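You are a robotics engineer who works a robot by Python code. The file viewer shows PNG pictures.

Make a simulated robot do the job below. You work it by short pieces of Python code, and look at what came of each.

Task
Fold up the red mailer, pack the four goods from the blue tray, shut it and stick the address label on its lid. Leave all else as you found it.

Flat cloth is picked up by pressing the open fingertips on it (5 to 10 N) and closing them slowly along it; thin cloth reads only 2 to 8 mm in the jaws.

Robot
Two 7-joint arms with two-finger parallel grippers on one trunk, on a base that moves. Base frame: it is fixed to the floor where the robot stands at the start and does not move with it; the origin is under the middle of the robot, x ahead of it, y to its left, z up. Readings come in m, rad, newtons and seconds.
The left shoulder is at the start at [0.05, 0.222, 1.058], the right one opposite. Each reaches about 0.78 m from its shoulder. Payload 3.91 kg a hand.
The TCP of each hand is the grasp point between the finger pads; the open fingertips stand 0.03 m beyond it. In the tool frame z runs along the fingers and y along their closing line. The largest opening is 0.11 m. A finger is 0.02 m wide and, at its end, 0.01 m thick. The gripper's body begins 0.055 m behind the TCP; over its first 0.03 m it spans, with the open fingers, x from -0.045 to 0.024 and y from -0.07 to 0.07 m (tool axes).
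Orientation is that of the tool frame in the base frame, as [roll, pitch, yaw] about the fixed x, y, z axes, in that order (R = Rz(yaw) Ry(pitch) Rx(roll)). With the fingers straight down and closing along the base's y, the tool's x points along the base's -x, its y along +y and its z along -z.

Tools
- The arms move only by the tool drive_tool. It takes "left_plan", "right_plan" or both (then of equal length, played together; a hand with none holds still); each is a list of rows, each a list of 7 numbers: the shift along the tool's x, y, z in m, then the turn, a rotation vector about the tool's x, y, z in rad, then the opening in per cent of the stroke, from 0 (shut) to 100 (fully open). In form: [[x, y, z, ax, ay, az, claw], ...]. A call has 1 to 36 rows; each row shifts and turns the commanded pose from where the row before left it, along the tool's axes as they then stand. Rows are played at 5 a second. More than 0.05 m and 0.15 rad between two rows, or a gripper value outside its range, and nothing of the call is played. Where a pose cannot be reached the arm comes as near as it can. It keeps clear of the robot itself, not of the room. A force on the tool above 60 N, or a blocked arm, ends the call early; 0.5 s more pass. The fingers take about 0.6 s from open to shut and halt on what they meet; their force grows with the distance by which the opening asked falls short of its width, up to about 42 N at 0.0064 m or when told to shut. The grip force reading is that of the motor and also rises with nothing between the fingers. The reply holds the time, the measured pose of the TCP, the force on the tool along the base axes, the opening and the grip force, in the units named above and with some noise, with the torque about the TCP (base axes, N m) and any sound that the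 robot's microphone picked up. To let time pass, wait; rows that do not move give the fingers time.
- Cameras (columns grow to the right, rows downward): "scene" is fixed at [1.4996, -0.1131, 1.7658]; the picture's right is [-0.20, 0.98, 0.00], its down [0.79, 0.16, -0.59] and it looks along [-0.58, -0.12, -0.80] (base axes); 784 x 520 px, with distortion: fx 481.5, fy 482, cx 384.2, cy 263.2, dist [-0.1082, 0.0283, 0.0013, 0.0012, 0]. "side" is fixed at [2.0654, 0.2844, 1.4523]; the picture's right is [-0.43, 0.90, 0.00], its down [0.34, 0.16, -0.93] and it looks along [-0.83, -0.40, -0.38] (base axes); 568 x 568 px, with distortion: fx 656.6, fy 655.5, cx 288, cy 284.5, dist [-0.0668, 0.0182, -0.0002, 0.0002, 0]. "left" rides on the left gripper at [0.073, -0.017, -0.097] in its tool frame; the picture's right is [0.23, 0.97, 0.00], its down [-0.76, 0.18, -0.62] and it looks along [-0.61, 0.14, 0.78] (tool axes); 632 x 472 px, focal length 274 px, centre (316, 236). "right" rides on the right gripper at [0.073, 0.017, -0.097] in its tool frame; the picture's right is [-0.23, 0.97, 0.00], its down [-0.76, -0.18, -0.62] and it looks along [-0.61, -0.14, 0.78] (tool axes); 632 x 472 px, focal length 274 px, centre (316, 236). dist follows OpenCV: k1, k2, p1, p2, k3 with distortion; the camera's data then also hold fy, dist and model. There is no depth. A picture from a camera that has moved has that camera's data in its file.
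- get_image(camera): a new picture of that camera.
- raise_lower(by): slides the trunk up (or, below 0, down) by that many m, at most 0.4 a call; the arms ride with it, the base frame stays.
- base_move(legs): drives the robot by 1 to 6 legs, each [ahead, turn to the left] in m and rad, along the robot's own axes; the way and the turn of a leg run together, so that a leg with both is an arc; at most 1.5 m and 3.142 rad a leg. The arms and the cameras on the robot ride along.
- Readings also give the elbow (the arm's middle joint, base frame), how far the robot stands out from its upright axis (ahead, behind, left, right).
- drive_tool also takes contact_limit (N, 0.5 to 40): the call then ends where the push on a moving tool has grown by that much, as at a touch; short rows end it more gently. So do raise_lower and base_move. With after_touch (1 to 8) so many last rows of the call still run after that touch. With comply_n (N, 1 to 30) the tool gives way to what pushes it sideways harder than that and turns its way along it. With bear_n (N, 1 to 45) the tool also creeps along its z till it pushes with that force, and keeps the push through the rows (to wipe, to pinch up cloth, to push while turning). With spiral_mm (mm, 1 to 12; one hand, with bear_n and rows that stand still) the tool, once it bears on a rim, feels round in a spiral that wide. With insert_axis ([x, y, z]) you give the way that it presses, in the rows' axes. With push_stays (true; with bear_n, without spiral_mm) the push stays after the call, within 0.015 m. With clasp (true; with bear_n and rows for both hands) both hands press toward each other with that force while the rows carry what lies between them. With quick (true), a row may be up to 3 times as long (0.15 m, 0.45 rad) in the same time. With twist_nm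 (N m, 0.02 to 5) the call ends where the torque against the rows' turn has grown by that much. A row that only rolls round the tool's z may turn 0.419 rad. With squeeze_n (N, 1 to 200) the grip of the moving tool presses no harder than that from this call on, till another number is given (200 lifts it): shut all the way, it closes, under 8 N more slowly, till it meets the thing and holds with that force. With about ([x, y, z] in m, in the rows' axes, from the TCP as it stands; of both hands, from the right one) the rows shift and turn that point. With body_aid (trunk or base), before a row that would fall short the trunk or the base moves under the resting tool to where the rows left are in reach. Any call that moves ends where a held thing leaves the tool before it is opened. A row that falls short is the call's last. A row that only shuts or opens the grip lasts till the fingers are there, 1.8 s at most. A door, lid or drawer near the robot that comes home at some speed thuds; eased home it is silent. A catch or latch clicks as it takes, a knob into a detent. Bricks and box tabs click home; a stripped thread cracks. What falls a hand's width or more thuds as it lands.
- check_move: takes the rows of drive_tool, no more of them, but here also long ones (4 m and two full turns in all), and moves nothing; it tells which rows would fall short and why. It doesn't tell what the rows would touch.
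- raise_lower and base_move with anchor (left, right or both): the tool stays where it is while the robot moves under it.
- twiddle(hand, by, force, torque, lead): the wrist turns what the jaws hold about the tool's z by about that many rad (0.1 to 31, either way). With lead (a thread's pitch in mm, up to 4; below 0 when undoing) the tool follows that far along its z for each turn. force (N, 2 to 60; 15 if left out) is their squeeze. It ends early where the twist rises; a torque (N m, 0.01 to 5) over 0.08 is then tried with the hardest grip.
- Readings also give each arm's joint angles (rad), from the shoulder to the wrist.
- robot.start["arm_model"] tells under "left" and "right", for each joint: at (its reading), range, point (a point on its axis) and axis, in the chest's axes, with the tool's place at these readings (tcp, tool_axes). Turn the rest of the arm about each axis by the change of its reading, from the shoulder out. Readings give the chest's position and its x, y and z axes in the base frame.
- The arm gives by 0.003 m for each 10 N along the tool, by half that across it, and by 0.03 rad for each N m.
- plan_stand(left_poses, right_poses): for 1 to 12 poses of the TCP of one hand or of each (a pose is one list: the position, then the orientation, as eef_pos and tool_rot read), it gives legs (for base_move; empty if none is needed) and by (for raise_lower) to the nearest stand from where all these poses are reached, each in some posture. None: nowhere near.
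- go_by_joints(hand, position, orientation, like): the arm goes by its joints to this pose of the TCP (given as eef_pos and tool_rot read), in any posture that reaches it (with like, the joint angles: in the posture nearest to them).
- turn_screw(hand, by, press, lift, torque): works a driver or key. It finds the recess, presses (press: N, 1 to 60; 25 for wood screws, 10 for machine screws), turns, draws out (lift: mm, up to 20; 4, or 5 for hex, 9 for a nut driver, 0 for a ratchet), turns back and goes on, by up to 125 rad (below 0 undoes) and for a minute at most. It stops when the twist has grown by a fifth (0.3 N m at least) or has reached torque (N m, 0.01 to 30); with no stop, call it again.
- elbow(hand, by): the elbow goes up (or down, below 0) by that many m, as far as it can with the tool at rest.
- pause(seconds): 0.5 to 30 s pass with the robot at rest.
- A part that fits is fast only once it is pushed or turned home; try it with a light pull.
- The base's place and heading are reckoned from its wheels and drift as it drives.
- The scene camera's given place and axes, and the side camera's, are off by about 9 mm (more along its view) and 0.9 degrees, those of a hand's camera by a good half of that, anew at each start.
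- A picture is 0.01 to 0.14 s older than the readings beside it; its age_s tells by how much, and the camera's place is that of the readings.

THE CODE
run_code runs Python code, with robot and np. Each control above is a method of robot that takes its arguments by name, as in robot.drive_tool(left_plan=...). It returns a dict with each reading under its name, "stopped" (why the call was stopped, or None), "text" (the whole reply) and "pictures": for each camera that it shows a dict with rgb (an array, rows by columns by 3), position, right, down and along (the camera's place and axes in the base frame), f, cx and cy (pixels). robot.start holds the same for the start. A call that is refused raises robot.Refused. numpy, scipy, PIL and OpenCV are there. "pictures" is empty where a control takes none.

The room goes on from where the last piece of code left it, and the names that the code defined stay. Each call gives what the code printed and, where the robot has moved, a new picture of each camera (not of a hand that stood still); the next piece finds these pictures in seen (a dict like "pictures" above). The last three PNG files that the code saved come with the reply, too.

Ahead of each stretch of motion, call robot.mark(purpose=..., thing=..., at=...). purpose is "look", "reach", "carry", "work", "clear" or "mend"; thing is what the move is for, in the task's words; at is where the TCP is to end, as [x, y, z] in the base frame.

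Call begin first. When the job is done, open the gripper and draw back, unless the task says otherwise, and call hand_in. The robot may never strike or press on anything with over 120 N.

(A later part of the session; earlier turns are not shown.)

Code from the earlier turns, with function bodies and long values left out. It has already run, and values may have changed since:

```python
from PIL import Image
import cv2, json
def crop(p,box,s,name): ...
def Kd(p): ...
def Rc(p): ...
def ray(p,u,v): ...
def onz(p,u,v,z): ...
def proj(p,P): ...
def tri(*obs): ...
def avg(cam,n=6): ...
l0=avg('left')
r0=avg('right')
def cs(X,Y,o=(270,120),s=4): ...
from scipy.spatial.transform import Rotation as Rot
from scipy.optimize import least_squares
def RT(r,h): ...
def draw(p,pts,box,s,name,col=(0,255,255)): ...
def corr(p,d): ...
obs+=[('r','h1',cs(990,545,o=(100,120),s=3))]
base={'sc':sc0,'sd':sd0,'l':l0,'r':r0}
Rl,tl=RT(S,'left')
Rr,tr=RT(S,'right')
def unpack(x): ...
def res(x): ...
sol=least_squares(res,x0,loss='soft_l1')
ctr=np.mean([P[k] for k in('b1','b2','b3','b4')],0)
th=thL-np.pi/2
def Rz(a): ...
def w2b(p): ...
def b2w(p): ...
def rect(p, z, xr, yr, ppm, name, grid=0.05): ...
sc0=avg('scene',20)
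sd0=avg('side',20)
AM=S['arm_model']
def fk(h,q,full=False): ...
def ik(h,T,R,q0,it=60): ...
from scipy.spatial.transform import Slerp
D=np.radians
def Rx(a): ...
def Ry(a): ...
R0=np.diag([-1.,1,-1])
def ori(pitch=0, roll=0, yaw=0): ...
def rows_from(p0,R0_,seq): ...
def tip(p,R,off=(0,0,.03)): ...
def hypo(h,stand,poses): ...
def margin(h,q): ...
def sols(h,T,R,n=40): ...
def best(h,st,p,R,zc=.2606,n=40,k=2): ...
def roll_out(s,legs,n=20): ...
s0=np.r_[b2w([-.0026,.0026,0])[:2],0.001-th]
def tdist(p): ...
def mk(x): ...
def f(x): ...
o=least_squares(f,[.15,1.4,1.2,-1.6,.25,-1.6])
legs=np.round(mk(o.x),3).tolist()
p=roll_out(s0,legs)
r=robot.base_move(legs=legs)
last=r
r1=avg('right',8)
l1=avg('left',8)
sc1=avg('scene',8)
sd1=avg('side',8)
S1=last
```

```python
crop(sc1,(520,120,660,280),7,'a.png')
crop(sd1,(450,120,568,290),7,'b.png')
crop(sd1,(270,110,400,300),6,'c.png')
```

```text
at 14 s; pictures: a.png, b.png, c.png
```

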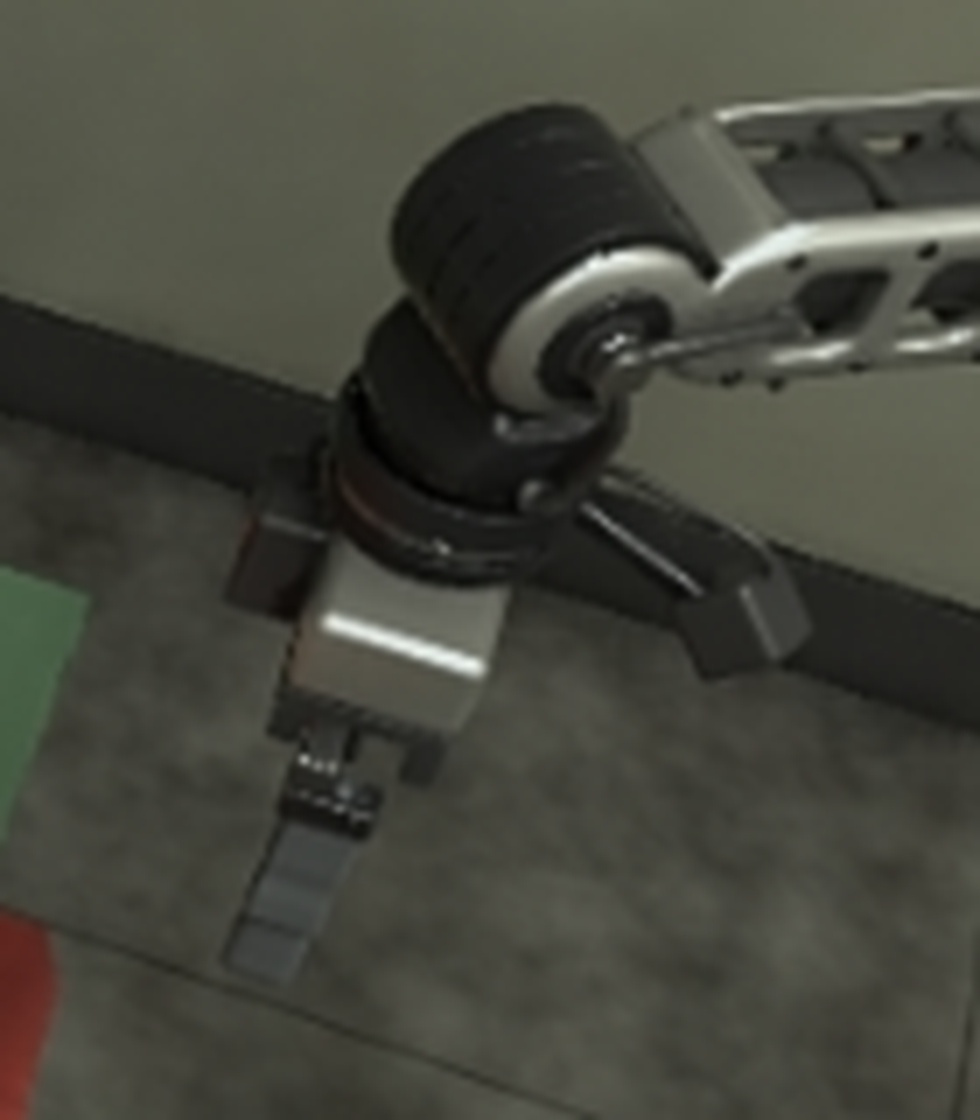

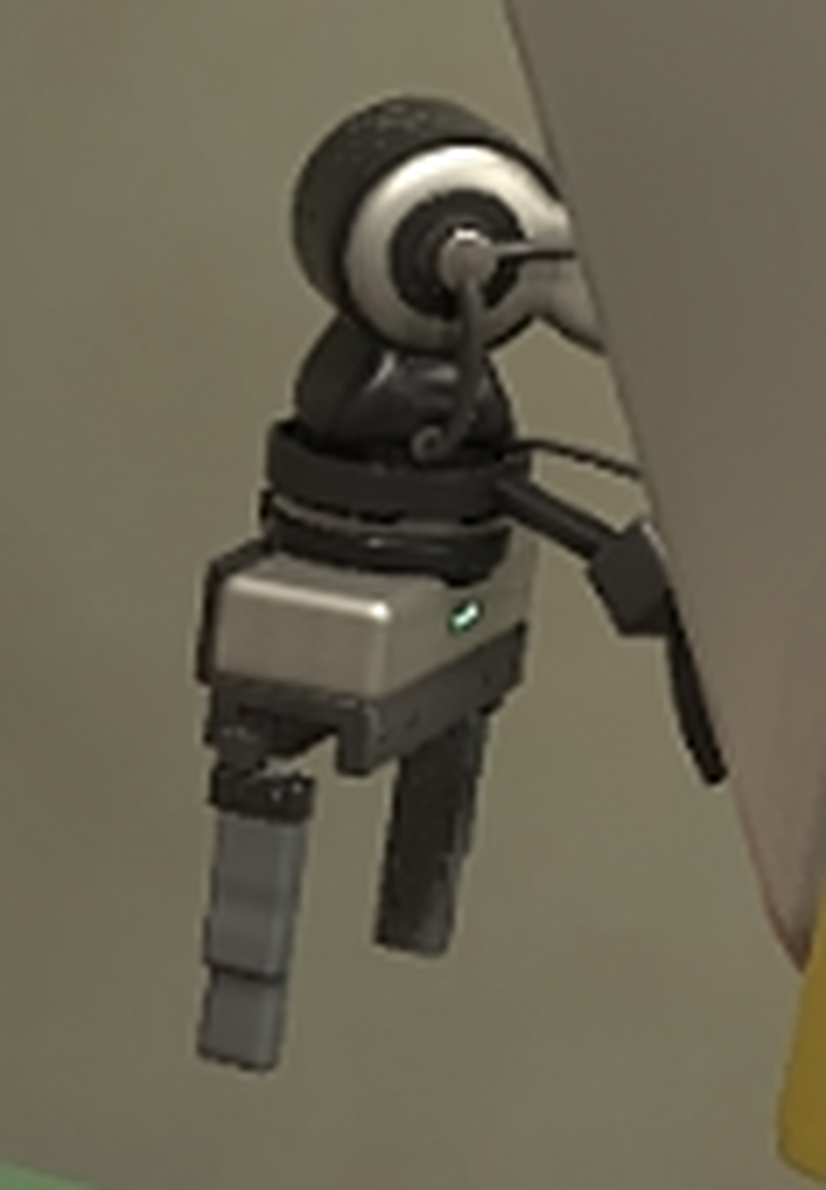

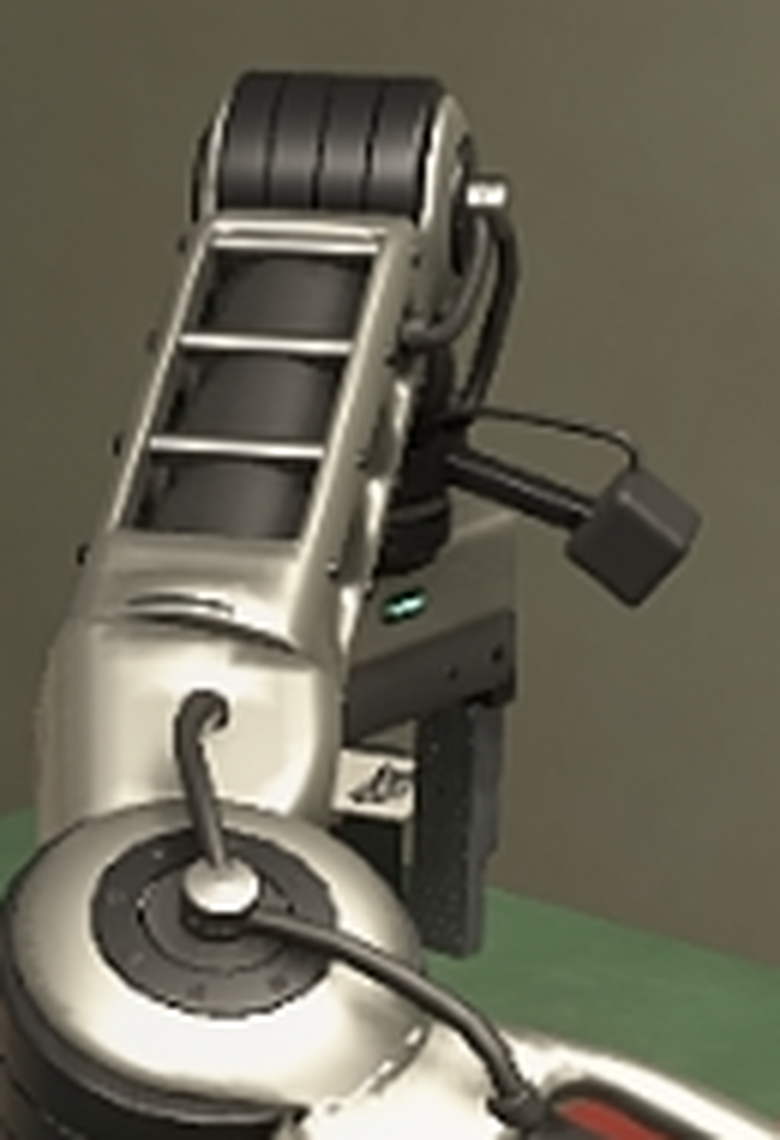

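```python
par=dict(ax=.078,ay=.291,bx=.085,by=.127,s1=.027,s2=.061,sy=.122,fx=.162,fy=.126,e1x=.156,e1y=.185,e2x=.146,e2y=.206,n=.011,hx=.163,hy=.12,dx=.297,dy=.186,tcx=-.111,tcy=-.379,tfx=.587,tfy=-.367,cx=.197,cy=.2,
  l1x=.437,l1y=-.288,l2x=.328,l2y=-.324,l3x=.305,l3y=-.252,l4x=.413,l4y=-.214,lz=.076)
TH=.002
def model(p):
    M={'A1':(p['ax'],-p['ay']),'A2':(-p['ax'],-p['ay']),'B1':(p['ax'],p['ay']),'B2':(-p['ax'],p['ay']),
     'b1':(p['bx'],-p['by']),'b2':(-p['bx'],-p['by']),'b3':(-p['bx'],p['by']),'b4':(p['bx'],p['by']),'h1':(p['hx'],-p['hy']),'h2':(p['hx'],p['hy']),'d1':(p['dx'],-p['dy'])}
    for n,s in(('R',-1),('L',1)):
        M.update({'f'+n:(-p['fx'],s*p['fy']),'e1'+n:(-p['e1x'],s*p['e1y']),'e2'+n:(-p['e2x'],s*p['e2y']),'n'+n:(-p['fx'],s*p['n']),
          'sa'+n:(-p['s2'],s*p['sy']),'sb'+n:(-p['s1'],s*p['sy']),'sc'+n:(p['s1'],s*p['sy']),'sd'+n:(p['s2'],s*p['sy'])})
    M={k:np.array([*v,TH]) for k,v in M.items()}
    for k in('tc','tf','c'): M[k]=np.array([p[k+'x'],p[k+'y'],0])
    for k in('l1','l2','l3','l4'): M[k]=np.array([p[k+'x'],p[k+'y'],p['lz']])
    return M
OB=[({'sc':'scene','sd':'side','l':'left','r':'right'}[c],base[c],0,k,uv) for c,k,uv in obs]
for k,q in {'fR':(832,158),'e1R':(638,215),'e2R':(563,272),'saR':(903,475),'sbR':(919,560),'scR':(942,679),'sdR':(952,747),'A1':(537,827),'tc':(59,457),'nR':(1282,76),'nL':(1376,60),'b2':(876,407),'b1':(950,790)}.items(): OB.append(('right',r1,1,k,cs(*q,o=(130,110),s=4.5)))
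for k,q in {'fL':(735,115),'e1L':(1009,91),'e2L':(1110,132),'b3':(632,442),'B1':(1056,846)}.items(): OB.append(('right',r1,1,k,cs(*q,o=(400,80),s=5)))
for k,q in {'saL':(708,254),'sbL':(713,381),'scL':(719,548),'B2':(1272,363),'B1':(1166,787),'b3':(720,161),'h1':(82,725),'h2':(730,866),'c':(914,966)}.items(): OB.append(('left',l1,1,k,cs(*q,o=(0,0),s=4)))
OB+=[('scene',sc0,0,'c',cs(244,819)),('side',sd0,0,'c',cs(101,523,o=(220,210)))]
CN=['scene','side','left','right']
def unpack2(x):
    d={c:x[6*i:6*i+6] for i,c in enumerate(CN)}; zt,hs=x[24:26]; F=[(Rz(x[28+3*i]),np.array([x[26+3*i],x[27+3*i],zt])) for i in range(2)]
    return d,hs,F,dict(zip(par,x[32:]))
Rr1,tr1=RT(S1,'right')
def res2(x):
    d,hs,F,p=unpack2(x); M=model(p); r=[]
    for c,pic,st,k,uv in OB: r+=list((proj(corr(pic,d[c]),F[st][0]@M[k]+F[st][1])[0]-uv)/(0.9 if k[0] in 'bh' else .5))
    for c,pic,R,t,px in (('left',l0,Rl,tl,[(305,72),(311,180),(981,218),(932,306)]),('right',r0,Rr,tr,[(346,259),(392,343),(1016,123),(1010,230)])):
        for q,X in zip(px,[(.01,-hs),(-.01,-hs),(.01,hs),(-.01,hs)]):
            r+=list((proj(corr(pic,d[c]),t+R@np.array([*X,.03]))[0]-cs(*q,o=(100,120),s=3))/1.5)
    for c,pic,o,px in (('scene',sc0,(340,20),[(103,321),(318,343),(826,465),(1069,492)]),('side',sd0,(310,100),[(129,409),(328,432),(771,447),(1024,475)])):
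        for q,(R,t,sg) in zip(px,[(Rr,tr,-1),(Rr,tr,1),(Rl,tl,-1),(Rl,tl,1)]):
            r+=list((proj(corr(pic,d[c]),t+R@np.array([-.005,sg*(hs+.005),.03]))[0]-cs(*q,o=o,s=5))/0.8)
    for c,pic,uv,X in (('scene',sc1,cs(258,972,(520,120),7),(0,hs+.008,.029)),('side',sd1,cs(236,1064,(450,120),7),(0,hs+.008,.029)),('side',sd1,cs(411,950,(450,120),7),(0,-hs,.03))):
        w=F[1][0].T@(tr1+Rr1@np.array(X)-F[1][1]); r+=list((proj(corr(pic,d[c]),F[0][0]@w+F[0][1])[0]-uv)/.6)
    for i,(sp,sr) in enumerate([(.007,.011),(.007,.011),(.004,.007),(.004,.007)]):
        r+=list(x[6*i:6*i+3]/np.array([sp,sp,1.5*sp]))+list(x[6*i+3:6*i+6]/sr)
    return np.array(r+[(hs-.055)/.003])
x0=np.r_[sol.x[:24],.7976,.056,ctr[0],ctr[1],th,ctr[0],ctr[1],th,list(par.values())]
sol2=least_squares(res2,x0,loss='soft_l1',x_scale=.01); DC,hs,F,par2=unpack2(sol2.x)
print(sol2.cost,sol2.x[:24].reshape(4,6),sol2.x[24:32]); print({k:round(float(v),4) for k,v in par2.items()}); print(np.round(res2(sol2.x),1))
WF0={'R':F[0][0],'o':F[0][1]}; WF={'R':F[1][0],'o':F[1][1]}
print('robot in W',b2w([*S1['robot x, y, heading'][:2],0]),np.degrees(S1['robot x, y, heading'][2]-sol2.x[31]))
```

```text
28.250261342259332 [[-0.0031  0.      0.0008 -0.0047 -0.0137 -0.0163]
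 [ 0.0022 -0.0028 -0.0051  0.0127 -0.0035  0.0054]
 [ 0.0015  0.0055  0.008   0.003   0.0105  0.0021]
 [-0.0048 -0.0015  0.0075 -0.0006 -0.0014  0.0102]] [ 0.7993  0.0557  0.8508 -0.0864 -1.8537  0.8374 -0.087  -1.844 ]
{'ax': 0.0776, 'ay': 0.2891, 'bx': 0.0857, 'by': 0.1265, 's1': 0.0269, 's2': 0.0618, 'sy': 0.122, 'fx': 0.1622, 'fy': 0.1252, 'e1x': 0.1568, 'e1y': 0.1797, 'e2x': 0.1443, 'e2y': 0.2044, 'n': 0.0113, 'hx': 0.1636, 'hy': 0.1203, 'dx': 0.2958, 'dy': 0.187, 'tcx': -0.1125, 'tcy': -0.3782, 'tfx': 0.5827, 'tfy': -0.3687, 'cx': 0.1993, 'cy': 0.1975, 'l1x': 0.4352, 'l1y': -0.2891, 'l2x': 0.3269, 'l2y': -0.325, 'l3x': 0.3032, 'l3y': -0.253, 'l4x': 0.4112, 'l4y': -0.2156, 'lz': 0.0748}
[ 0.4 -0.8  0.6 -1.6  0.1  0.2 -0.5  1.   0.4  0.6  0.5 -0.3 -0.9  0.1
 -1.1  0.5 -0.3  0.8 -0.1  0.4  0.6 -0.3  0.7 -0.1  0.   0.1 -0.1  0.
  0.2 -0.4  0.9 -0.5 -0.   0.2 -0.2 -0.4 -0.2  0.5 -0.9  0.7  0.2 -0.1
  0.2 -0.2 -0.1  0.3  0.1 -0.5  1.3  0.2 -0.   0.8 -0.6  0.9  0.2  0.7
 -0.2 -0.8  0.1 -1.2 -0.4  0.2 -0.  -0.5  0.5 -0.6  0.2  0.7 -0.2 -0.3
 -0.  -0.6  0.3  0.3 -0.1  0.2 -0.4  0.1  0.  -0.3  0.2  0.5  0.2 -0.2
  0.2 -0.1  0.2  0.2 -0.9 -0.2 -0.2  0.4  0.1 -0.9  0.1  0.1 -0.4 -0.3
  0.7 -0.6  0.  -0.9  0.2  0.7  0.3  0.2  0.2 -0.3 -0.1  0.6 -0.1 -0.1
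  0.1 -0.1 -0.5  0.1 -0.3 -0.3  1.3  0.8 -0.   0.9 -0.2  0.2  0.  -0.
  0.6  0.3 -0.  -0.   1.1 -0.4  0.2  0.4 -1.8  0.6 -0.1 -0.1 -0.5 -0.8
 -0.2 -0.3 -1.1  1.7  0.3 -0.8 -0.2  0.9 -0.1 -0.5 -0.5  0.6 -0.3 -0.7
  0.1  0.4  0.1 -0.4  0.1  0.5 -0.1 -0.1 -0.5 -0.3 -0.5 -0.7  0.5  0.3
 -0.3 -0.4 -0.1 -0.2  0.4  0.5  0.6  1.1 -0.3  0.1  0.1 -0.4 -0.5  0.1
 -0.4  0.   0.1 -0.4 -1.2 -1.5  0.3 -0.4 -0.5  1.2 -0.3  0.5  0.4  1.4
  1.3  0.4  1.5  0.3 -1.2 -0.4  1.2 -0.1 -0.2  1.5  0.2]
robot in W [-0.5393  0.2109 -0.7993] 2.2944842791984588
at 14 s; pictures: none, as the robot has not moved
```

```python
def camW(name,pic):
    p=corr(pic,DC[name]); Fr=WF0 if name in('scene','side') else WF
    p['position']=Fr['R'].T@(p['position']-Fr['o'])
    for k in('right','down','along'): p[k]=Fr['R'].T@p[k]
    return p
def look(name,n=4): return camW(name,avg(name,n))
def poseW(h,r=None):
    R,t=RT(r or last,h); return b2w(t),WF['R'].T@R
def chestW(r=None):
    r=r or last; return b2w(r['chest position']),WF['R'].T@np.array(r['chest axes']).T
def track(h,q,poses,ch=None,opt=True):
    c,C=ch or chestW(); rg=np.array(AM[h]['range']); out=[]
    for p,R in poses:
        T=C.T@(p-c); RR=C.T@R
        q,e=ik(h,T,RR,q)
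        if opt:
          for k in range(3):
            t,r,pts,axs=fk(h,q,True); J=np.vstack([np.cross(axs,t-pts).T,axs.T]); n=np.linalg.svd(J)[2][-1]
            lo=q-rg[:,0];hi=rg[:,1]-q; g=1/(lo+.1)**2-1/(hi+.1)**2; g[3]=0
            q2,e2=ik(h,T,RR,q+n*np.clip(.03*n@g,-.06,.06))
            if e2<=max(e,3e-4): q,e=q2,e2
        out.append((q.copy(),e,C@fk(h,q,True)[2][3]+c))
    return out
def interp(a,b,n):
    sl=Slerp([0,1],Rot.from_matrix([a[1],b[1]])); return [(a[0]+(b[0]-a[0])*s,sl(s).as_matrix()) for s in np.linspace(0,1,n+1)[1:]]
def about(pose,pt,Rm): return (np.array(pt)+Rm@(pose[0]-np.array(pt)),Rm@pose[1])
FC=np.array([-.084,0,.001])
def frontpose(a,yaw,Y=-.045): return about((np.array([-.157,Y,.001]),ori(90,0,yaw)),FC,Ry(D(a)))
c0,C0=chestW(); ch2=(c0+C0[:,0]*.195,C0)
for yaw in(90,-90):
    pre=(np.array([-.24,-.06,.07]),ori(75,0,yaw))
    ss=sols('right',C0.T@(pre[0]-c0),C0.T@pre[1],30)
    ss=[q for q in ss if q[1]<1.4]; ss.sort(key=lambda q:-np.delete(margin('right',q),3).min())
    seen_=[]
    for q in ss:
        key=(np.sign(q[5]),np.sign(q[4]))
        if key in seen_: continue
        seen_.append(key)
        t=track('right',q,interp(pre,frontpose(0,yaw),4)+[frontpose(a,yaw) for a in range(10,121,10)])
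        print('yaw',yaw,'start',np.round(q,2))
        for k in(3,7,11,15): print('   ',np.round(t[k][0],2),round(t[k][1],4),np.round(t[k][2],2))
        a=(np.array([.1,-.05,.12]),ori(0,0,yaw)); b=tip((.26,-.14,0),ori(18)); c=tip((.26,-.14,.02),ori(18,45)); d=tip((.15,-.14,.17),Ry(D(-65))@ori(18,85))
        t2=track('right',t[-1][0],[a]*3+interp(a,b,8)+interp(b,c,5)+interp(c,d,8),ch2)
        for k in(10,15,19,23): print('   >',np.round(t2[k][0],2),round(t2[k][1],4),np.round(t2[k][2],2))
```

```text
at 14 s; pictures: none, as the robot has not moved
```

```python
print(c0,C0,poseW('right'))
for yaw in(90,-90):
    for pre in [(np.array([-.24,-.06,.07]),ori(75,0,yaw)),frontpose(0,yaw),frontpose(30,yaw)]:
        ss=sols('right',C0.T@(pre[0]-c0),C0.T@pre[1],20)
        print(yaw,pre[0],len(ss),[np.round(q,2) for q in ss[:3]])
```

```text
[-0.5418  0.2121  0.259 ] [[ 0.9993 -0.0386 -0.0002]
 [ 0.0386  0.9993  0.0002]
 [ 0.0002 -0.0001  1.    ]] (array([-0.2037, -0.1096,  0.2288]), array([[-0.9993, -0.0374,  0.001 ],
       [-0.0374,  0.9993, -0.0006],
       [-0.001 , -0.0006, -1.    ]]))
90 [-0.24 -0.06  0.07] 0 []
90 [-0.157 -0.045  0.001] 16 [array([-0.62,  0.17,  0.08,  2.23,  2.24,  0.09,  2.65]), array([-0.62,  0.16,  0.08,  2.23, -0.87, -0.09, -0.52]), array([-0.61,  0.09,  0.11,  2.23,  0.06, -0.05, -1.49])]
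90 [-0.1472 -0.045   0.0375] 0 []
-90 [-0.24 -0.06  0.07] 0 []
-90 [-0.157 -0.045  0.001] 15 [array([-0.54, -0.26,  0.31,  2.23, -1.81,  0.37, -2.94]), array([-0.62,  0.16,  0.08,  2.23,  2.27,  0.09, -0.52]), array([-0.02,  1.18, -1.01,  2.23, -1.2 , -1.18, -2.71])]
-90 [-0.1472 -0.045   0.0375] 0 []
at 14 s; pictures: none, as the robot has not moved
```

```python
def frontpose(a,yaw,Y=.075): return about((np.array([-.157,Y,.001]),ori(90,0,yaw)),FC,Ry(D(a)))
for dz in (0,):
  ch1=(c0+[0,0,dz],C0)
  for yaw in(90,-90):
    pre=(np.array([-.215,.07,.015]),ori(88,0,yaw))
    ss=sols('right',C0.T@(pre[0]-ch1[0]),C0.T@pre[1],40)
    ss=[q for q in ss if q[1]<1.4]; ss.sort(key=lambda q:-np.delete(margin('right',q),3).min())
    seen_=[]
    for q in ss:
        key=(np.sign(q[5]),np.sign(q[4]))
        if key in seen_: continue
        seen_.append(key)
        t=track('right',q,interp(pre,frontpose(0,yaw),4)+[frontpose(a,yaw) for a in range(10,121,10)],ch1)
        print('yaw',yaw,'start',np.round(q,2))
        for k in(3,7,11,15): print('   ',np.round(t[k][0],2),round(t[k][1],4),np.round(t[k][2],2))
        a=(np.array([.1,.05,.12]),ori(0,0,yaw)); b=tip((.26,-.14,0),ori(18)); c=tip((.26,-.14,.02),ori(18,45)); d=tip((.15,-.14,.17),Ry(D(-65))@ori(18,85))
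        t2=track('right',t[-1][0],[a]*3+interp(a,b,8)+interp(b,c,5)+interp(c,d,8),ch2)
        for k in(10,15,19,23): print('   >',np.round(t2[k][0],2),round(t2[k][1],4),np.round(t2[k][2],2))
```

```text
yaw 90 start [-0.17  0.76 -1.04  2.35 -1.33 -1.23 -0.05]
    [-0.06  0.67 -0.95  2.19 -1.25 -1.11 -0.02] 0.0 [-0.48 -0.18  0.02]
    [ 0.27  0.5  -0.66  2.47 -0.06 -1.72 -0.75] 0.0001 [-0.39 -0.14  0.01]
    [ 1.2   0.69 -1.12  1.94  1.21 -1.8  -0.42] 0.0 [-0.25 -0.18  0.18]
    [ 1.55  0.35 -1.65  0.96  1.92 -1.91 -0.88] 0.0 [-0.19 -0.08  0.25]
   > [ 1.43  0.92 -1.51  1.22  1.4  -1.2   0.37] 0.0001 [-0.09 -0.22  0.23]
   > [ 1.18  0.86 -1.02  0.66  2.05 -1.38 -0.2 ] 0.0001 [-0.08 -0.21  0.19]
   > [ 0.72  0.98 -0.42  0.94  2.34 -1.44 -0.63] 0.0001 [-0.15 -0.24  0.14]
   > [ 0.6   0.8   0.07  0.91  2.44 -1.78 -0.94] 0.0 [-0.15 -0.21  0.1 ]
yaw 90 start [-0.86 -0.22 -0.22  2.35  0.9   0.04 -2.78]
    [-0.62 -0.29 -0.14  2.19  0.41 -0.02 -2.29] 0.0 [-0.64  0.07  0.02]
    [-0.03 -0.03 -0.35  2.46 -0.31 -1.6  -1.36] 0.0 [-0.47  0.01 -0.04]
    [ 0.48 -0.38  0.05  1.93 -0.51 -1.99 -1.77] 0.0793 [-0.34  0.11  0.02]
    [ 1.89 -0.38  2.55  0.92 -2.47 -1.68 -1.72] 0.006 [-0.22  0.1   0.33]
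   > [ 1.8  -0.18  2.16  1.22 -1.72 -0.97 -0.98] 0.0001 [0.   0.05 0.32]
   > [ 1.56  0.29  2.08  0.66 -1.23 -1.65 -0.81] 0.0001 [-0.   -0.09  0.25]
   > [ 1.74  0.43  2.41  0.94 -1.31 -1.92 -1.45] 0.0 [-0.02 -0.13  0.29]
   > [ 2.09  0.59  2.55  1.3  -1.66 -1.99 -2.01] 0.0938 [-0.06 -0.17  0.36]
yaw 90 start [-0.86 -0.26 -0.21  2.35 -0.3   0.02 -1.59]
    [-0.62 -0.27 -0.15  2.19 -0.38 -0.02 -1.5 ] 0.0 [-0.64  0.07  0.01]
    [-0.01  0.03 -0.37  2.46 -0.29 -1.62 -1.3 ] 0.0 [-0.47 -0.01 -0.04]
    [ 0.48 -0.38  0.05  1.93 -0.51 -1.99 -1.77] 0.0793 [-0.34  0.11  0.02]
    [ 1.89 -0.38  2.55  0.92 -2.47 -1.68 -1.72] 0.006 [-0.22  0.1   0.33]
   > [ 1.8  -0.18  2.16  1.22 -1.72 -0.97 -0.98] 0.0001 [0.   0.05 0.32]
   > [ 1.56  0.29  2.08  0.66 -1.23 -1.65 -0.81] 0.0001 [-0.   -0.09  0.25]
   > [ 1.74  0.43  2.41  0.94 -1.31 -1.92 -1.45] 0.0 [-0.02 -0.13  0.29]
   > [ 2.09  0.59  2.55  1.3  -1.66 -1.99 -2.01] 0.0938 [-0.06 -0.17  0.36]
yaw 90 start [-0.86 -0.26 -0.2   2.35  2.62 -0.03  1.76]
    [-0.61 -0.25 -0.16  2.19  2.21  0.03  2.2 ] 0.0 [-0.64  0.06  0.01]
    [-0.08 -0.19 -0.28  2.47  2.77  1.55  1.62] 0.0 [-0.49  0.05 -0.03]
    [ 0.48 -0.38  0.05  1.93  2.63  1.99  1.37] 0.0795 [-0.34  0.11  0.02]
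    [ 1.89 -0.38  2.55  0.92  0.68  1.68  1.42] 0.006 [-0.22  0.1   0.33]
   > [ 1.82 -0.17  2.19  1.22  1.4   0.95  2.16] 0.0 [0.   0.05 0.32]
   > [1.59 0.31 2.15 0.66 1.83 1.63 2.33] 0.0 [-0.01 -0.1   0.25]
   > [1.74 0.43 2.41 0.94 1.83 1.93 1.69] 0.0 [-0.02 -0.13  0.29]
   > [2.09 0.59 2.55 1.3  1.48 1.99 1.13] 0.0938 [-0.06 -0.17  0.36]
yaw -90 start [-0.11  0.78 -1.11  2.35  1.83  1.28 -0.03]
    [-0.05  0.68 -0.96  2.19  1.9   1.12 -0.01] 0.0 [-0.48 -0.18  0.02]
    [-0.08 -0.18 -0.29  2.47  2.78  1.55 -1.51] 0.0 [-0.49  0.05 -0.03]
    [ 0.48 -0.38  0.05  1.93  2.63  1.99 -1.77] 0.0795 [-0.34  0.11  0.02]
    [ 1.89 -0.38  2.55  0.92  0.68  1.68 -1.72] 0.0059 [-0.22  0.1   0.33]
   > [ 1.5   0.3   2.55  0.05  0.68  1.29 -2.98] 0.1563 [-0.01 -0.09  0.22]
   > [ 1.49  0.47  2.55  0.05  1.32  1.54 -2.98] 0.1787 [-0.02 -0.13  0.22]
   > [ 1.57  0.64  1.54  0.05  2.84  1.82 -2.98] 0.3062 [-0.05 -0.18  0.26]
   > [ 1.41  0.84  2.45  0.05  2.84  1.99 -2.98] 0.3886 [-0.09 -0.22  0.21]
yaw -90 start [-0.86 -0.22 -0.22  2.35 -2.27 -0.03 -2.75]
    [-0.62 -0.29 -0.14  2.19 -2.47  0.03 -2.56] 0.0 [-0.64  0.07  0.02]
    [ 1.34  0.85 -1.76  2.47 -2.82  1.59  0.15] 0.0 [-0.27 -0.21  0.21]
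    [ 1.62  0.76 -1.63  1.94 -1.71  1.48 -0.34] 0.0001 [-0.25 -0.19  0.27]
    [ 1.67  0.33 -1.92  0.96 -1.    1.8  -0.94] 0.0 [-0.19 -0.08  0.28]
   > [ 1.54  0.92 -1.7   1.22 -1.65  1.13 -2.77] 0.0001 [-0.08 -0.22  0.25]
   > [ 0.82  0.95 -0.59  0.98 -1.32  1.35 -2.98] 0.092 [-0.13 -0.23  0.15]
   > [ 0.28  0.68  0.2   1.3  -1.22  1.53 -2.98] 0.2221 [-0.2  -0.19  0.04]
   > [ 0.67  0.27  0.93  1.56 -1.3   1.99 -2.98] 0.1637 [-0.1  -0.09  0.05]
yaw -90 start [-0.86 -0.25 -0.21  2.35 -0.08  0.02  1.33]
    [-0.62 -0.28 -0.15  2.19 -0.06 -0.02  1.32] 0.0 [-0.64  0.07  0.01]
    [-0.06 -0.11 -0.31  2.46 -0.34 -1.57  1.7 ] 0.0 [-0.48  0.03 -0.04]
    [ 0.48 -0.38  0.05  1.93 -0.51 -1.99  1.37] 0.0793 [-0.34  0.11  0.02]
    [ 1.89 -0.38  2.55  0.92 -2.47 -1.68  1.42] 0.0059 [-0.22  0.1   0.33]
   > [ 1.83 -0.16  2.22  1.22 -1.78 -0.93 -0.97] 0.0 [-0.    0.04  0.32]
   > [ 1.56  0.29  2.08  0.66 -1.24 -1.65 -0.81] 0.0001 [-0.   -0.09  0.25]
   > [ 1.74  0.43  2.41  0.94 -1.31 -1.92 -1.45] 0.0001 [-0.02 -0.13  0.29]
   > [ 2.09  0.59  2.55  1.3  -1.66 -1.99 -2.01] 0.0938 [-0.06 -0.17  0.36]
yaw -90 start [-0.86 -0.26 -0.21  2.35  2.71 -0.02 -1.46]
    [-0.61 -0.25 -0.16  2.19  2.21  0.03 -0.94] 0.0001 [-0.64  0.06  0.01]
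    [-0.08 -0.18 -0.29  2.47  2.78  1.55 -1.51] 0.0 [-0.49  0.05 -0.03]
    [ 0.48 -0.38  0.05  1.93  2.63  1.99 -1.77] 0.0795 [-0.34  0.11  0.02]
    [ 1.89 -0.38  2.55  0.92  0.68  1.68 -1.72] 0.0059 [-0.22  0.1   0.33]
   > [ 1.5   0.3   2.55  0.05  0.68  1.29 -2.98] 0.1563 [-0.01 -0.09  0.22]
   > [ 1.49  0.47  2.55  0.05  1.32  1.54 -2.98] 0.1787 [-0.02 -0.13  0.22]
   > [ 1.57  0.64  1.54  0.05  2.84  1.82 -2.98] 0.3062 [-0.05 -0.18  0.26]
   > [ 1.41  0.84  2.45  0.05  2.84  1.99 -2.98] 0.3886 [-0.09 -0.22  0.21]
at 14 s; pictures: none, as the robot has not moved
```

```python
def frontpose(a,ang=25,Y=-.07,X=-.130):
    R=Rz(D(ang))@ori(90,0,90); return about(tip((X,Y,.001),R),FC,Ry(D(a)))
p0,Rf=frontpose(0); pre=(p0-Rf[:,2]*.075+[0,0,.01],Rf)
ss=sols('right',C0.T@(pre[0]-c0),C0.T@pre[1],60)
ss=[q for q in ss if q[1]<1.5 and q[5]<0]; ss.sort(key=lambda q:q[1])
qn=np.array(last['right_joint angles'])
for q in ss[::2]:
    t=track('right',q,interp(pre,frontpose(0),2)+[frontpose(a) for a in range(10,121,10)])
    path=np.array([C0@(lambda T,R:T+R[:,2]*.03)(*fk('right',qn+(q-qn)*s))+c0 for s in np.linspace(0,1,9)])
    print('start',np.round(q,2),'maxerr',round(max(x[1] for x in t),4),'minmargin',np.round(np.min([margin('right',x[0]) for x in t],0),2),'end',np.round(t[-1][0],2))
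    if .8<q[1]<1.3: print(np.round(path.T,2))
```

```text
start [-0.25 -0.26  1.05  2.12  1.64 -1.45 -2.94] maxerr 0.0002 minmargin [0.76 0.18 1.02 0.22 0.78 0.11 0.05] end [ 1.47  0.76 -1.54  0.89  2.08 -1.89 -1.22]
start [-0.43 -0.14  0.89  2.12  1.76 -1.23 -2.97] maxerr 0.0002 minmargin [0.7  0.27 1.01 0.22 0.77 0.11 0.05] end [ 1.48  0.76 -1.56  0.89  2.09 -1.89 -1.22]
start [-0.84  0.34  0.54  2.12  2.34 -0.65  2.95] maxerr 0.4827 minmargin [0.02 0.02 1.09 0.02 0.02 0.02 0.02] end [-1.13  2.54  0.02  0.05  2.84 -1.99  2.98]
start [-0.95  0.53  0.46  2.12  2.75 -0.52  2.61] maxerr 0.4827 minmargin [0.02 0.02 1.09 0.02 0.02 0.02 0.02] end [-1.13  2.54  0.02  0.05  2.84 -1.99  2.98]
start [-0.97  0.56  0.45  2.12  2.8  -0.51  2.56] maxerr 0.4827 minmargin [0.02 0.02 1.09 0.02 0.02 0.02 0.02] end [-1.13  2.54  0.02  0.05  2.84 -1.99  2.98]
at 14 s; pictures: none, as the robot has not moved
```

```python
def ori2(pitch=0,roll=0,yaw=0): return Ry(D(-pitch))@Rx(D(roll))@Rz(D(yaw))@R0
LEAD=(-.01,0,.03)
def fw(a,dep,out=0,pit=25):
    R=ori2(pit,15); a=D(a); d=np.array([np.sin(D(pit)),0,-np.cos(D(pit))]); n=np.array([d[2],0,-d[0]])
    u=np.array([-np.cos(a),0,np.sin(a)]); nn=np.array([-np.sin(a),0,-np.cos(a)])
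    if np.degrees(a)<90-pit: c=FC+.078*u+dep*d+out*n+.001*nn
    else: c=FC+(.078-dep)*u+(.001+out)*nn
    c[1]=-.085; return tip(c,R,LEAD)
preR=tip((-.195,-.11,.07),ori2(18,15))
seqR=interp(preR,fw(0,.03,.012),5)+[fw(a,.03-.01*min(a,50)/50) for a in range(0,121,10)]
ss=sols('right',C0.T@(preR[0]-c0),C0.T@preR[1],50)
ss=[q for q in ss if q[1]<1.5 and q[5]<0 and q[4]>0]; ss.sort(key=lambda q:q[0])
for q in ss[::2]:
    t=track('right',q,seqR)
    path=np.array([C0@(lambda T,R:T+R[:,2]*.03)(*fk('right',qn+(q-qn)*s))+c0 for s in np.linspace(0,1,9)])
    print('start',np.round(q,2),'maxerr',round(max(x[1] for x in t),4),'minmargin',np.round(np.min([margin('right',x[0]) for x in t],0),2),'end',np.round(t[-1][0],2))
    print(np.round(path.T,2))
holdL=tip((-.005,.085,.004),ori2(8,-22))
t=track('left',np.array(last['left_joint angles']),interp(poseW('left'),holdL,8)); print(t[-1])
t=track('left',t[-1][0],[holdL]*4,ch2); print(t[-1])
```

```text
start [-1.07  1.34  1.19  2.31  1.62 -1.32  0.52] maxerr 0.0002 minmargin [0.18 1.08 1.55 0.19 1.33 0.71 2.38] end [ 0.57  1.23 -0.47  1.98  1.34 -1.3   0.53]
[[-0.2  -0.2  -0.18 -0.13 -0.07 -0.03 -0.03 -0.09 -0.2 ]
 [-0.11  0.01  0.08  0.09  0.05 -0.02 -0.08 -0.11 -0.11]
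 [ 0.2   0.21  0.27  0.34  0.36  0.32  0.23  0.13  0.07]]
start [-0.56  1.25  0.77  2.31  1.55 -1.49  0.53] maxerr 0.0001 minmargin [0.62 1.14 1.9  0.19 1.4  0.57 2.39] end [ 0.56  1.22 -0.45  1.98  1.34 -1.31  0.53]
[[-0.2  -0.19 -0.16 -0.12 -0.06 -0.02 -0.03 -0.09 -0.2 ]
 [-0.11  0.    0.07  0.07  0.01 -0.06 -0.11 -0.13 -0.11]
 [ 0.2   0.21  0.28  0.36  0.38  0.34  0.24  0.14  0.07]]
(array([ 1.4841, -0.1012, -1.627 ,  0.9304, -1.5043,  1.0871, -2.2024]), np.float64(6.306157246152939e-05), array([-0.2058,  0.3975,  0.2326]))
(array([ 1.5427,  0.0555, -1.7218,  1.8185, -1.85  ,  1.0763, -1.3693]), np.float64(6.937858471694451e-05), array([-0.0076,  0.4519,  0.2478]))
at 14 s; pictures: none, as the robot has not moved
```

```python
def toB(pose): return w2b(pose[0]), WF['R']@pose[1]
def mark(purpose,thing,p): robot.mark(purpose=purpose,thing=thing,at=[float(v) for v in w2b(p)])
def show(r):
    global last
    last=r
    print('t',r['time_s'],'stopped:',r['stopped'])
    for h in('left','right'):
        if h+'_eef_pos' in r:
            p,R=poseW(h,r)
            print(h,'tcp',p,'tip',p+R[:,2]*.03,'F',np.round(WF['R'].T@np.array(r[h+'_wrist_force']),1),'T',np.round(WF['R'].T@np.array(r[h+'_ft_torque']),2),'open',r[h+'_opening'],'grip',r[h+'_grasp_force'],'q',np.round(r[h+'_joint angles'],2))
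    known=('time_s','left_','right_','trunk','robot x','stands','chest')
    for l in r['text'].split('\n'):
        if not l.startswith(known): print('  >>',l)
q,e=ik('right',C0.T@(preR[0]-c0),C0.T@preR[1],[0.1,1.25,.05,2.31,1.45,-1.45,.53]); print(q,e)
print(np.round(np.array([C0@(lambda T,R:T+R[:,2]*.03)(*fk('right',qn+(q-qn)*s))+c0 for s in np.linspace(0,1,9)]).T,2))
mark('reach','front wall of the red mailer',preR[0])
pb,Rb=toB(preR)
show(robot.go_by_joints(hand='right',position=pb.tolist(),orientation=Rot.from_matrix(Rb).as_euler('xyz').tolist(),like=q.tolist()))
```

```text
[-0.3314  1.1494  0.6227  2.3082  1.4972 -1.6218  0.5211] 2.8058589741738947e-06
[[-0.2  -0.19 -0.16 -0.11 -0.06 -0.02 -0.03 -0.09 -0.2 ]
 [-0.11  0.    0.07  0.06 -0.01 -0.09 -0.14 -0.14 -0.11]
 [ 0.2   0.22  0.29  0.37  0.4   0.35  0.25  0.14  0.07]]
t 18.4 stopped: None
left tcp [-0.0823  0.2892  0.2826] tip [-0.0822  0.2892  0.2526] F [ 0.7  0.8 -0.7] T [-0.   -0.02  0.  ] open 0.1099 grip 0.0 q [ 1.86  0.27 -1.26  1.29 -1.39  2.01 -2.03]
right tcp [-0.2053 -0.1175  0.0978] tip [-0.1963 -0.1097  0.0703] F [ 0.4 -0.2 -0.3] T [-0.01  0.01 -0.01] open 0.1099 grip 0.1 q [-0.35  1.15  0.64  2.31  1.5  -1.62  0.52]
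at 18 s; pictures: scene, right, side
```

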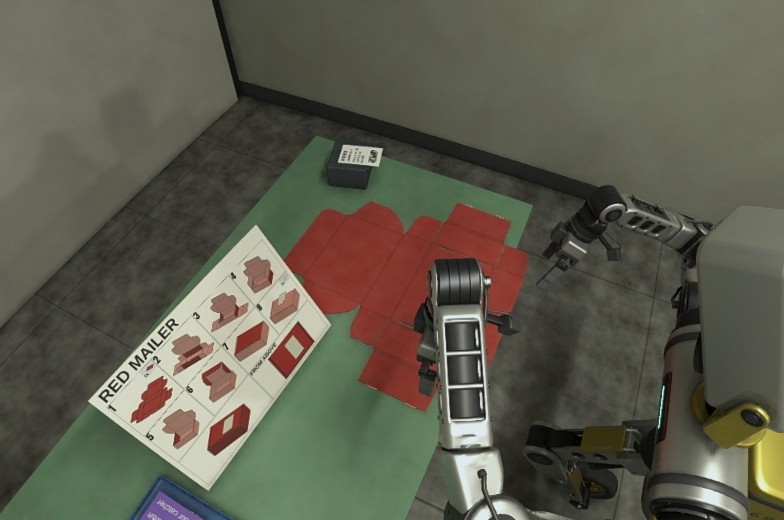

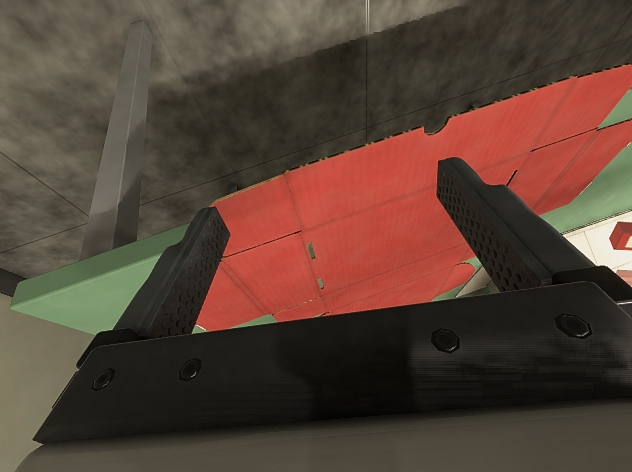

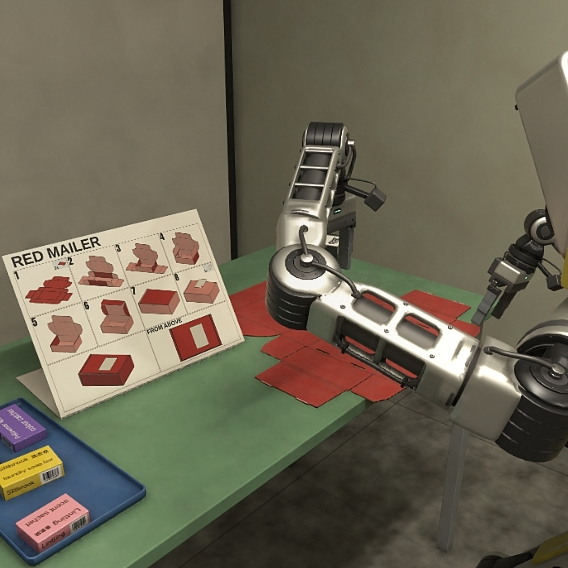

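```python
from scipy.interpolate import PchipInterpolator
HW=.078
def panels(f=0,b=0,lid=0,tuck=0,eFR=0,eFL=0,eBR=0,eBL=0,oR=0,oL=0,iR=0,iL=0,dR=0,dL=0,pose=(0,0,0)):
    out={}
    def H(pt,ax,a):
        M=np.eye(4); r=Rot.from_rotvec(np.array(ax,float)*D(a)).as_matrix(); M[:3,:3]=r; pt=np.array([*pt,.001]); M[:3,3]=pt-r@pt; return M
    B=np.eye(4); B[:3,:3]=Rz(D(pose[2])); B[:2,3]=pose[:2]
    def add(n,M,pts): q=np.array([[x,y,.001,1] for x,y in pts]); out[n]=(q@M.T)[:,:3]
    add('base',B,[(-.084,-.128),(-.084,.128),(.084,.128),(.084,-.128)])
    Fm=B@H((-.084,0),(0,1,0),f); add('front',Fm,[(-.084,-.125),(-.162,-.125),(-.162,.125),(-.084,.125)])
    Bm=B@H((.084,0),(0,-1,0),b); add('back',Bm,[(.084,-.125),(.162,-.125),(.162,.125),(.084,.125)])
    Lm=Bm@H((.162,0),(0,-1,0),lid); add('lid',Lm,[(.162,-.117),(.327,-.117),(.327,.117),(.162,.117)])
    add('tuck',Lm@H((.327,0),(0,-1,0),tuck),[(.327,-.113),(.385,-.111),(.399,-.096),(.399,.096),(.385,.111),(.327,.113)])
    for n,s,ef,eb,o,i,d in(('R',-1,eFR,eBR,oR,iR,dR),('L',1,eFL,eBL,oL,iL,dL)):
        ear=[(.087,.125),(.087,.2045),(.144,.2045),(.157,.18),(.160,.125)]
        add('eF'+n,Fm@H((0,s*.125),(s,0,0),ef),[(-x,s*y) for x,y in ear]); add('eB'+n,Bm@H((0,s*.125),(s,0,0),eb),[(x,s*y) for x,y in ear])
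        O=B@H((0,s*.128),(s,0,0),o); add('o'+n,O,[(-.084,s*.128),(-.084,s*.206),(.084,s*.206),(.084,s*.128)])
        I=O@H((0,s*.207),(s,0,0),i/2)@H((0,s*.213),(s,0,0),i/2); add('i'+n,I,[(-.081,s*.213),(-.0776,s*.289),(.0776,s*.289),(.081,s*.213)])
        add('d'+n,Lm@H((0,s*.117),(s,0,0),d),[(x,s*y) for x,y in[(.165,.117),(.172,.137),(.186,.157),(.21,.175),(.24,.187),(.296,.187),(.322,.117)]])
    return out
def overlay(p,pan,name,box=None,s=2,extra=None):
    box=box or (0,0,p['rgb'].shape[1],p['rgb'].shape[0])
    im=Image.fromarray(p['rgb']).crop(box); im=np.array(im.resize((int(im.width*s),int(im.height*s)),Image.LANCZOS))
    for n,Pp in (pan or {}).items():
        for a,b in zip(Pp,np.roll(Pp,-1,0)):
            q=a+(b-a)*np.linspace(0,1,7)[:,None]
            c=(q-p['position'])@Rc(p).T
            q=q[(c[:,2]>.02)&(np.hypot(c[:,0],c[:,1])<2*c[:,2])]
            if len(q)>1:
                uv=((proj(p,q)+.5-box[:2])*s-.5)*16; cv2.polylines(im,[uv.astype(np.int32)],False,(0,255,255),1,cv2.LINE_AA,4)
    if extra is not None:
        for uv in proj(p,extra): cv2.circle(im,tuple(int(v) for v in (uv+.5-box[:2])*s),3,(255,255,0),-1)
    Image.fromarray(im).save(name)
def smooth(start,keys,step=.04,rot=.13,ease=True,n=None):
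    # start and keys: (p,R,g). A smooth path through the keys, cut into rows.
    K=[start]+list(keys); u=[0]
    for a,b in zip(K,K[1:]): u.append(u[-1]+max(np.linalg.norm(b[0]-a[0])/step,Rot.from_matrix(a[1].T@b[1]).magnitude()/rot,abs(b[2]-a[2])/40,.05))
    u=np.array(u); Pf=PchipInterpolator(u,np.array([k[0] for k in K])) if len(K)>2 else (lambda x:K[0][0]+(K[1][0]-K[0][0])*x/u[1])
    sl=Slerp(u,Rot.from_matrix([k[1] for k in K])); N=n or max(1,int(np.ceil(u[-1]+(1 if ease else 0))))
    while True:
        s=np.linspace(0,1,N+1)[1:]
        if ease and N>2:
            w=np.ones(N); w[0]=w[-1]=.5; s=np.cumsum(w)/w.sum()
        xs=np.minimum(s*u[-1],u[-1]); out=[(np.array(Pf(x)),sl(x).as_matrix(),float(np.interp(x,u,[k[2] for k in K]))) for x in xs]
        rw=np.array(rows_from(start[0],start[1],out))
        if np.linalg.norm(rw[:,:3],axis=1).max()<.0495 and np.linalg.norm(rw[:,3:6],axis=1).max()<.148: return out
        N+=1
G={'left':100.,'right':100.}
def cur(h): return (*poseW(h),G[h])
def mkplans(left,right):
    pl={}; n=max(len(x) for x in(left,right) if x)
    for h,x in(('left',left),('right',right)):
        if x: x=list(x)+[x[-1]]*(n-len(x)); pl[h+'_plan']=rows_from(*poseW(h),x)
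    return pl
def chk(left=None,right=None):
    t=robot.check_move(**mkplans(left,right))['text']; print('check:',t); return 'fall short' not in t
def play(left=None,right=None,quiet=False,**kw):
    global last
    r=robot.drive_tool(**mkplans(left,right),**kw)
    for h,x in(('left',left),('right',right)):
        if x: G[h]=x[-1][2]
    if quiet: last=r
    else: show(r)
    return r
def K_(pose,g): return (pose[0],pose[1],g)
r2=look('right'); overlay(r2,panels(),'a.png')
Lp=smooth(cur('left'),[K_(tip((-.012,.11,.07),ori2(7,-18)),0),K_(tip((-.005,.085,.016),ori2(8,-22)),0)])
Rp=smooth(cur('right'),[K_(fw(0,.0,.03),0),K_(fw(0,.035,.008),0)],n=len(Lp))
print(len(Lp),len(Rp)); chk(Lp,Rp)
print([ (np.round(k[0]+k[1][:,2]*.03,3).tolist(),round(k[2])) for k in Rp])
```

```text
9 9
check: every row is in reach
[([-0.197, -0.106, 0.061], 91), ([-0.199, -0.099, 0.042], 73), ([-0.199, -0.094, 0.026], 56), ([-0.199, -0.089, 0.011], 38), ([-0.199, -0.086, -0.003], 20), ([-0.198, -0.085, -0.015], 3), ([-0.192, -0.085, -0.026], 0), ([-0.174, -0.085, -0.035], 0), ([-0.164, -0.085, -0.039], 0)]
at 18 s; pictures: scene, side, a.png
```

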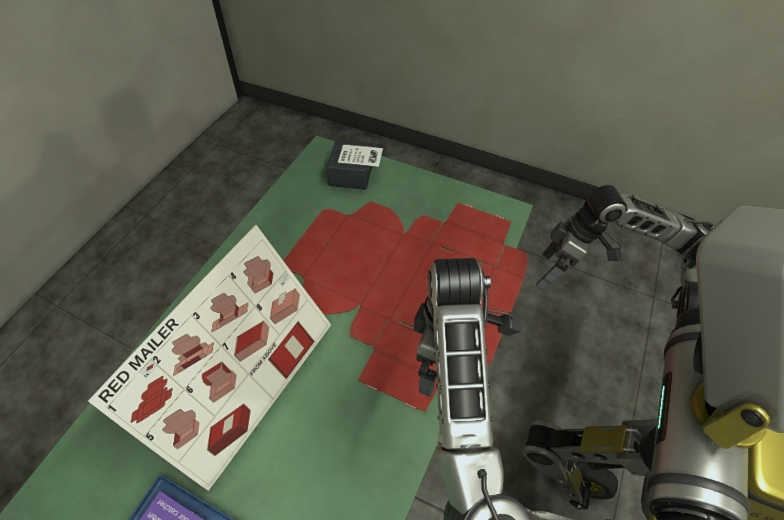

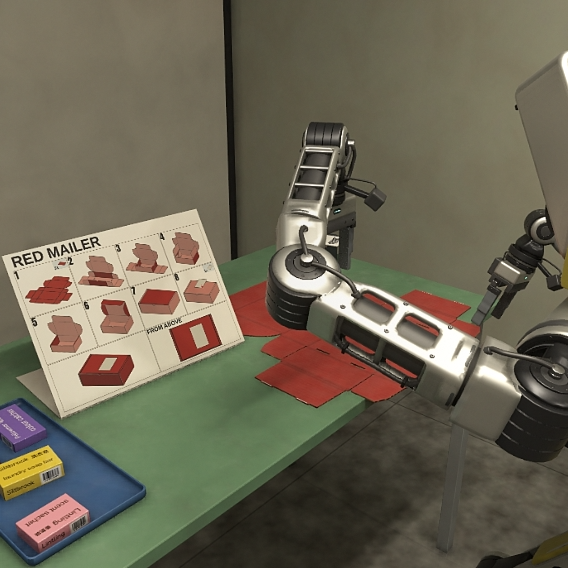

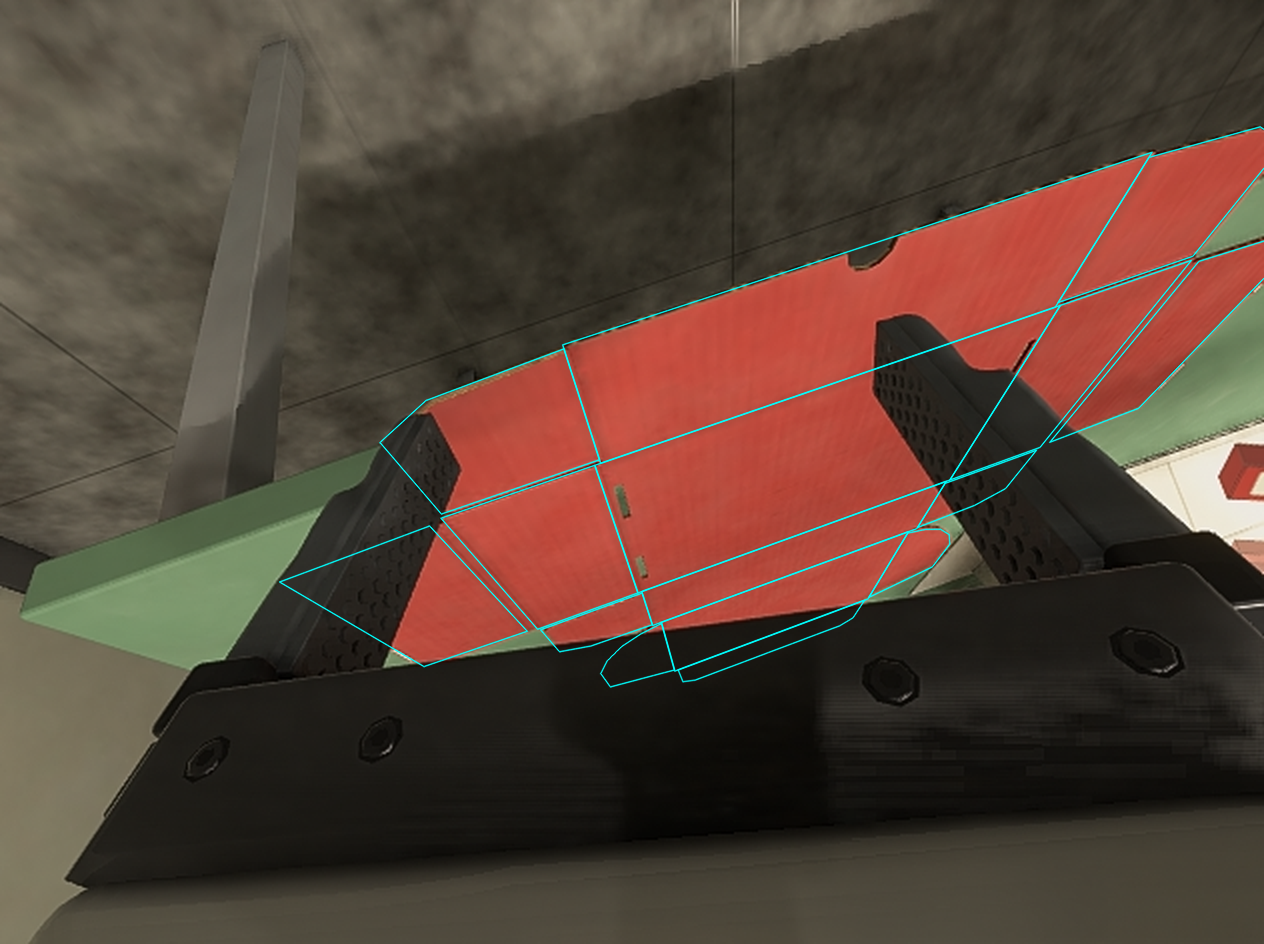

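```python
mark('reach','floor panel and front wall of the red mailer',Lp[-1][0])
play(Lp,Rp)
mark('work','hold the red mailer down',Lp[-1][0]-[0,0,.01])
show(robot.drive_tool(left_plan=[[0,0,0,0,0,0,0]]*5,bear_n=14,push_stays=True))
def lowest(h,r=None):
    p,R=poseW(h,r); w=(r or last)[h+'_opening']/2
    return min((p+R@np.array([x,s*y,.03]))[2] for x in(-.01,.01) for s in(-1,1) for y in(w,w+.01))
print('lowest L',lowest('left'))
```

```text
t 20.7 stopped: None
left tcp [-0.0109  0.0966  0.0455] tip [-0.0071  0.0854  0.018 ] F [-0.3 -0.2 -0.1] T [0.   0.   0.02] open 0.0003 grip 32.4 q [ 1.47 -0.09 -1.55  0.95 -1.57  1.14 -2.19]
right tcp [-0.1746 -0.0935 -0.0138] tip [-0.1623 -0.0859 -0.04  ] F [-0.1 -0.1 -0.2] T [ 0.02 -0.02  0.01] open 0.0001 grip 32.8 q [-0.35  0.96  0.24  2.26  1.06 -1.3   0.42]
  >> left joints allow a turn about the tool's z of: [0.698, -5.236]
  >> right joints allow a turn about the tool's z of: [3.142, -3.665]
t 21.9 stopped: None
left tcp [-0.0077  0.0899  0.0337] tip [-0.0038  0.0787  0.0062] F [-1.3  4.  10. ] T [ 0.09  0.12 -0.03] open 0.0003 grip 32.6 q [ 1.45 -0.13 -1.56  0.89 -1.57  1.13 -2.21]
right tcp [-0.1755 -0.0925 -0.0138] tip [-0.1632 -0.0849 -0.0401] F [-0.6 -0.1  0.2] T [-0.01 -0.    0.02] open 0.0001 grip 32.8 q [-0.35  0.96  0.24  2.26  1.06 -1.3   0.42]
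  >> left joints allow a turn about the tool's z of: [0.698, -5.236]
lowest L 0.0010341811463591075
at 22 s; pictures: scene, right, left, side
```

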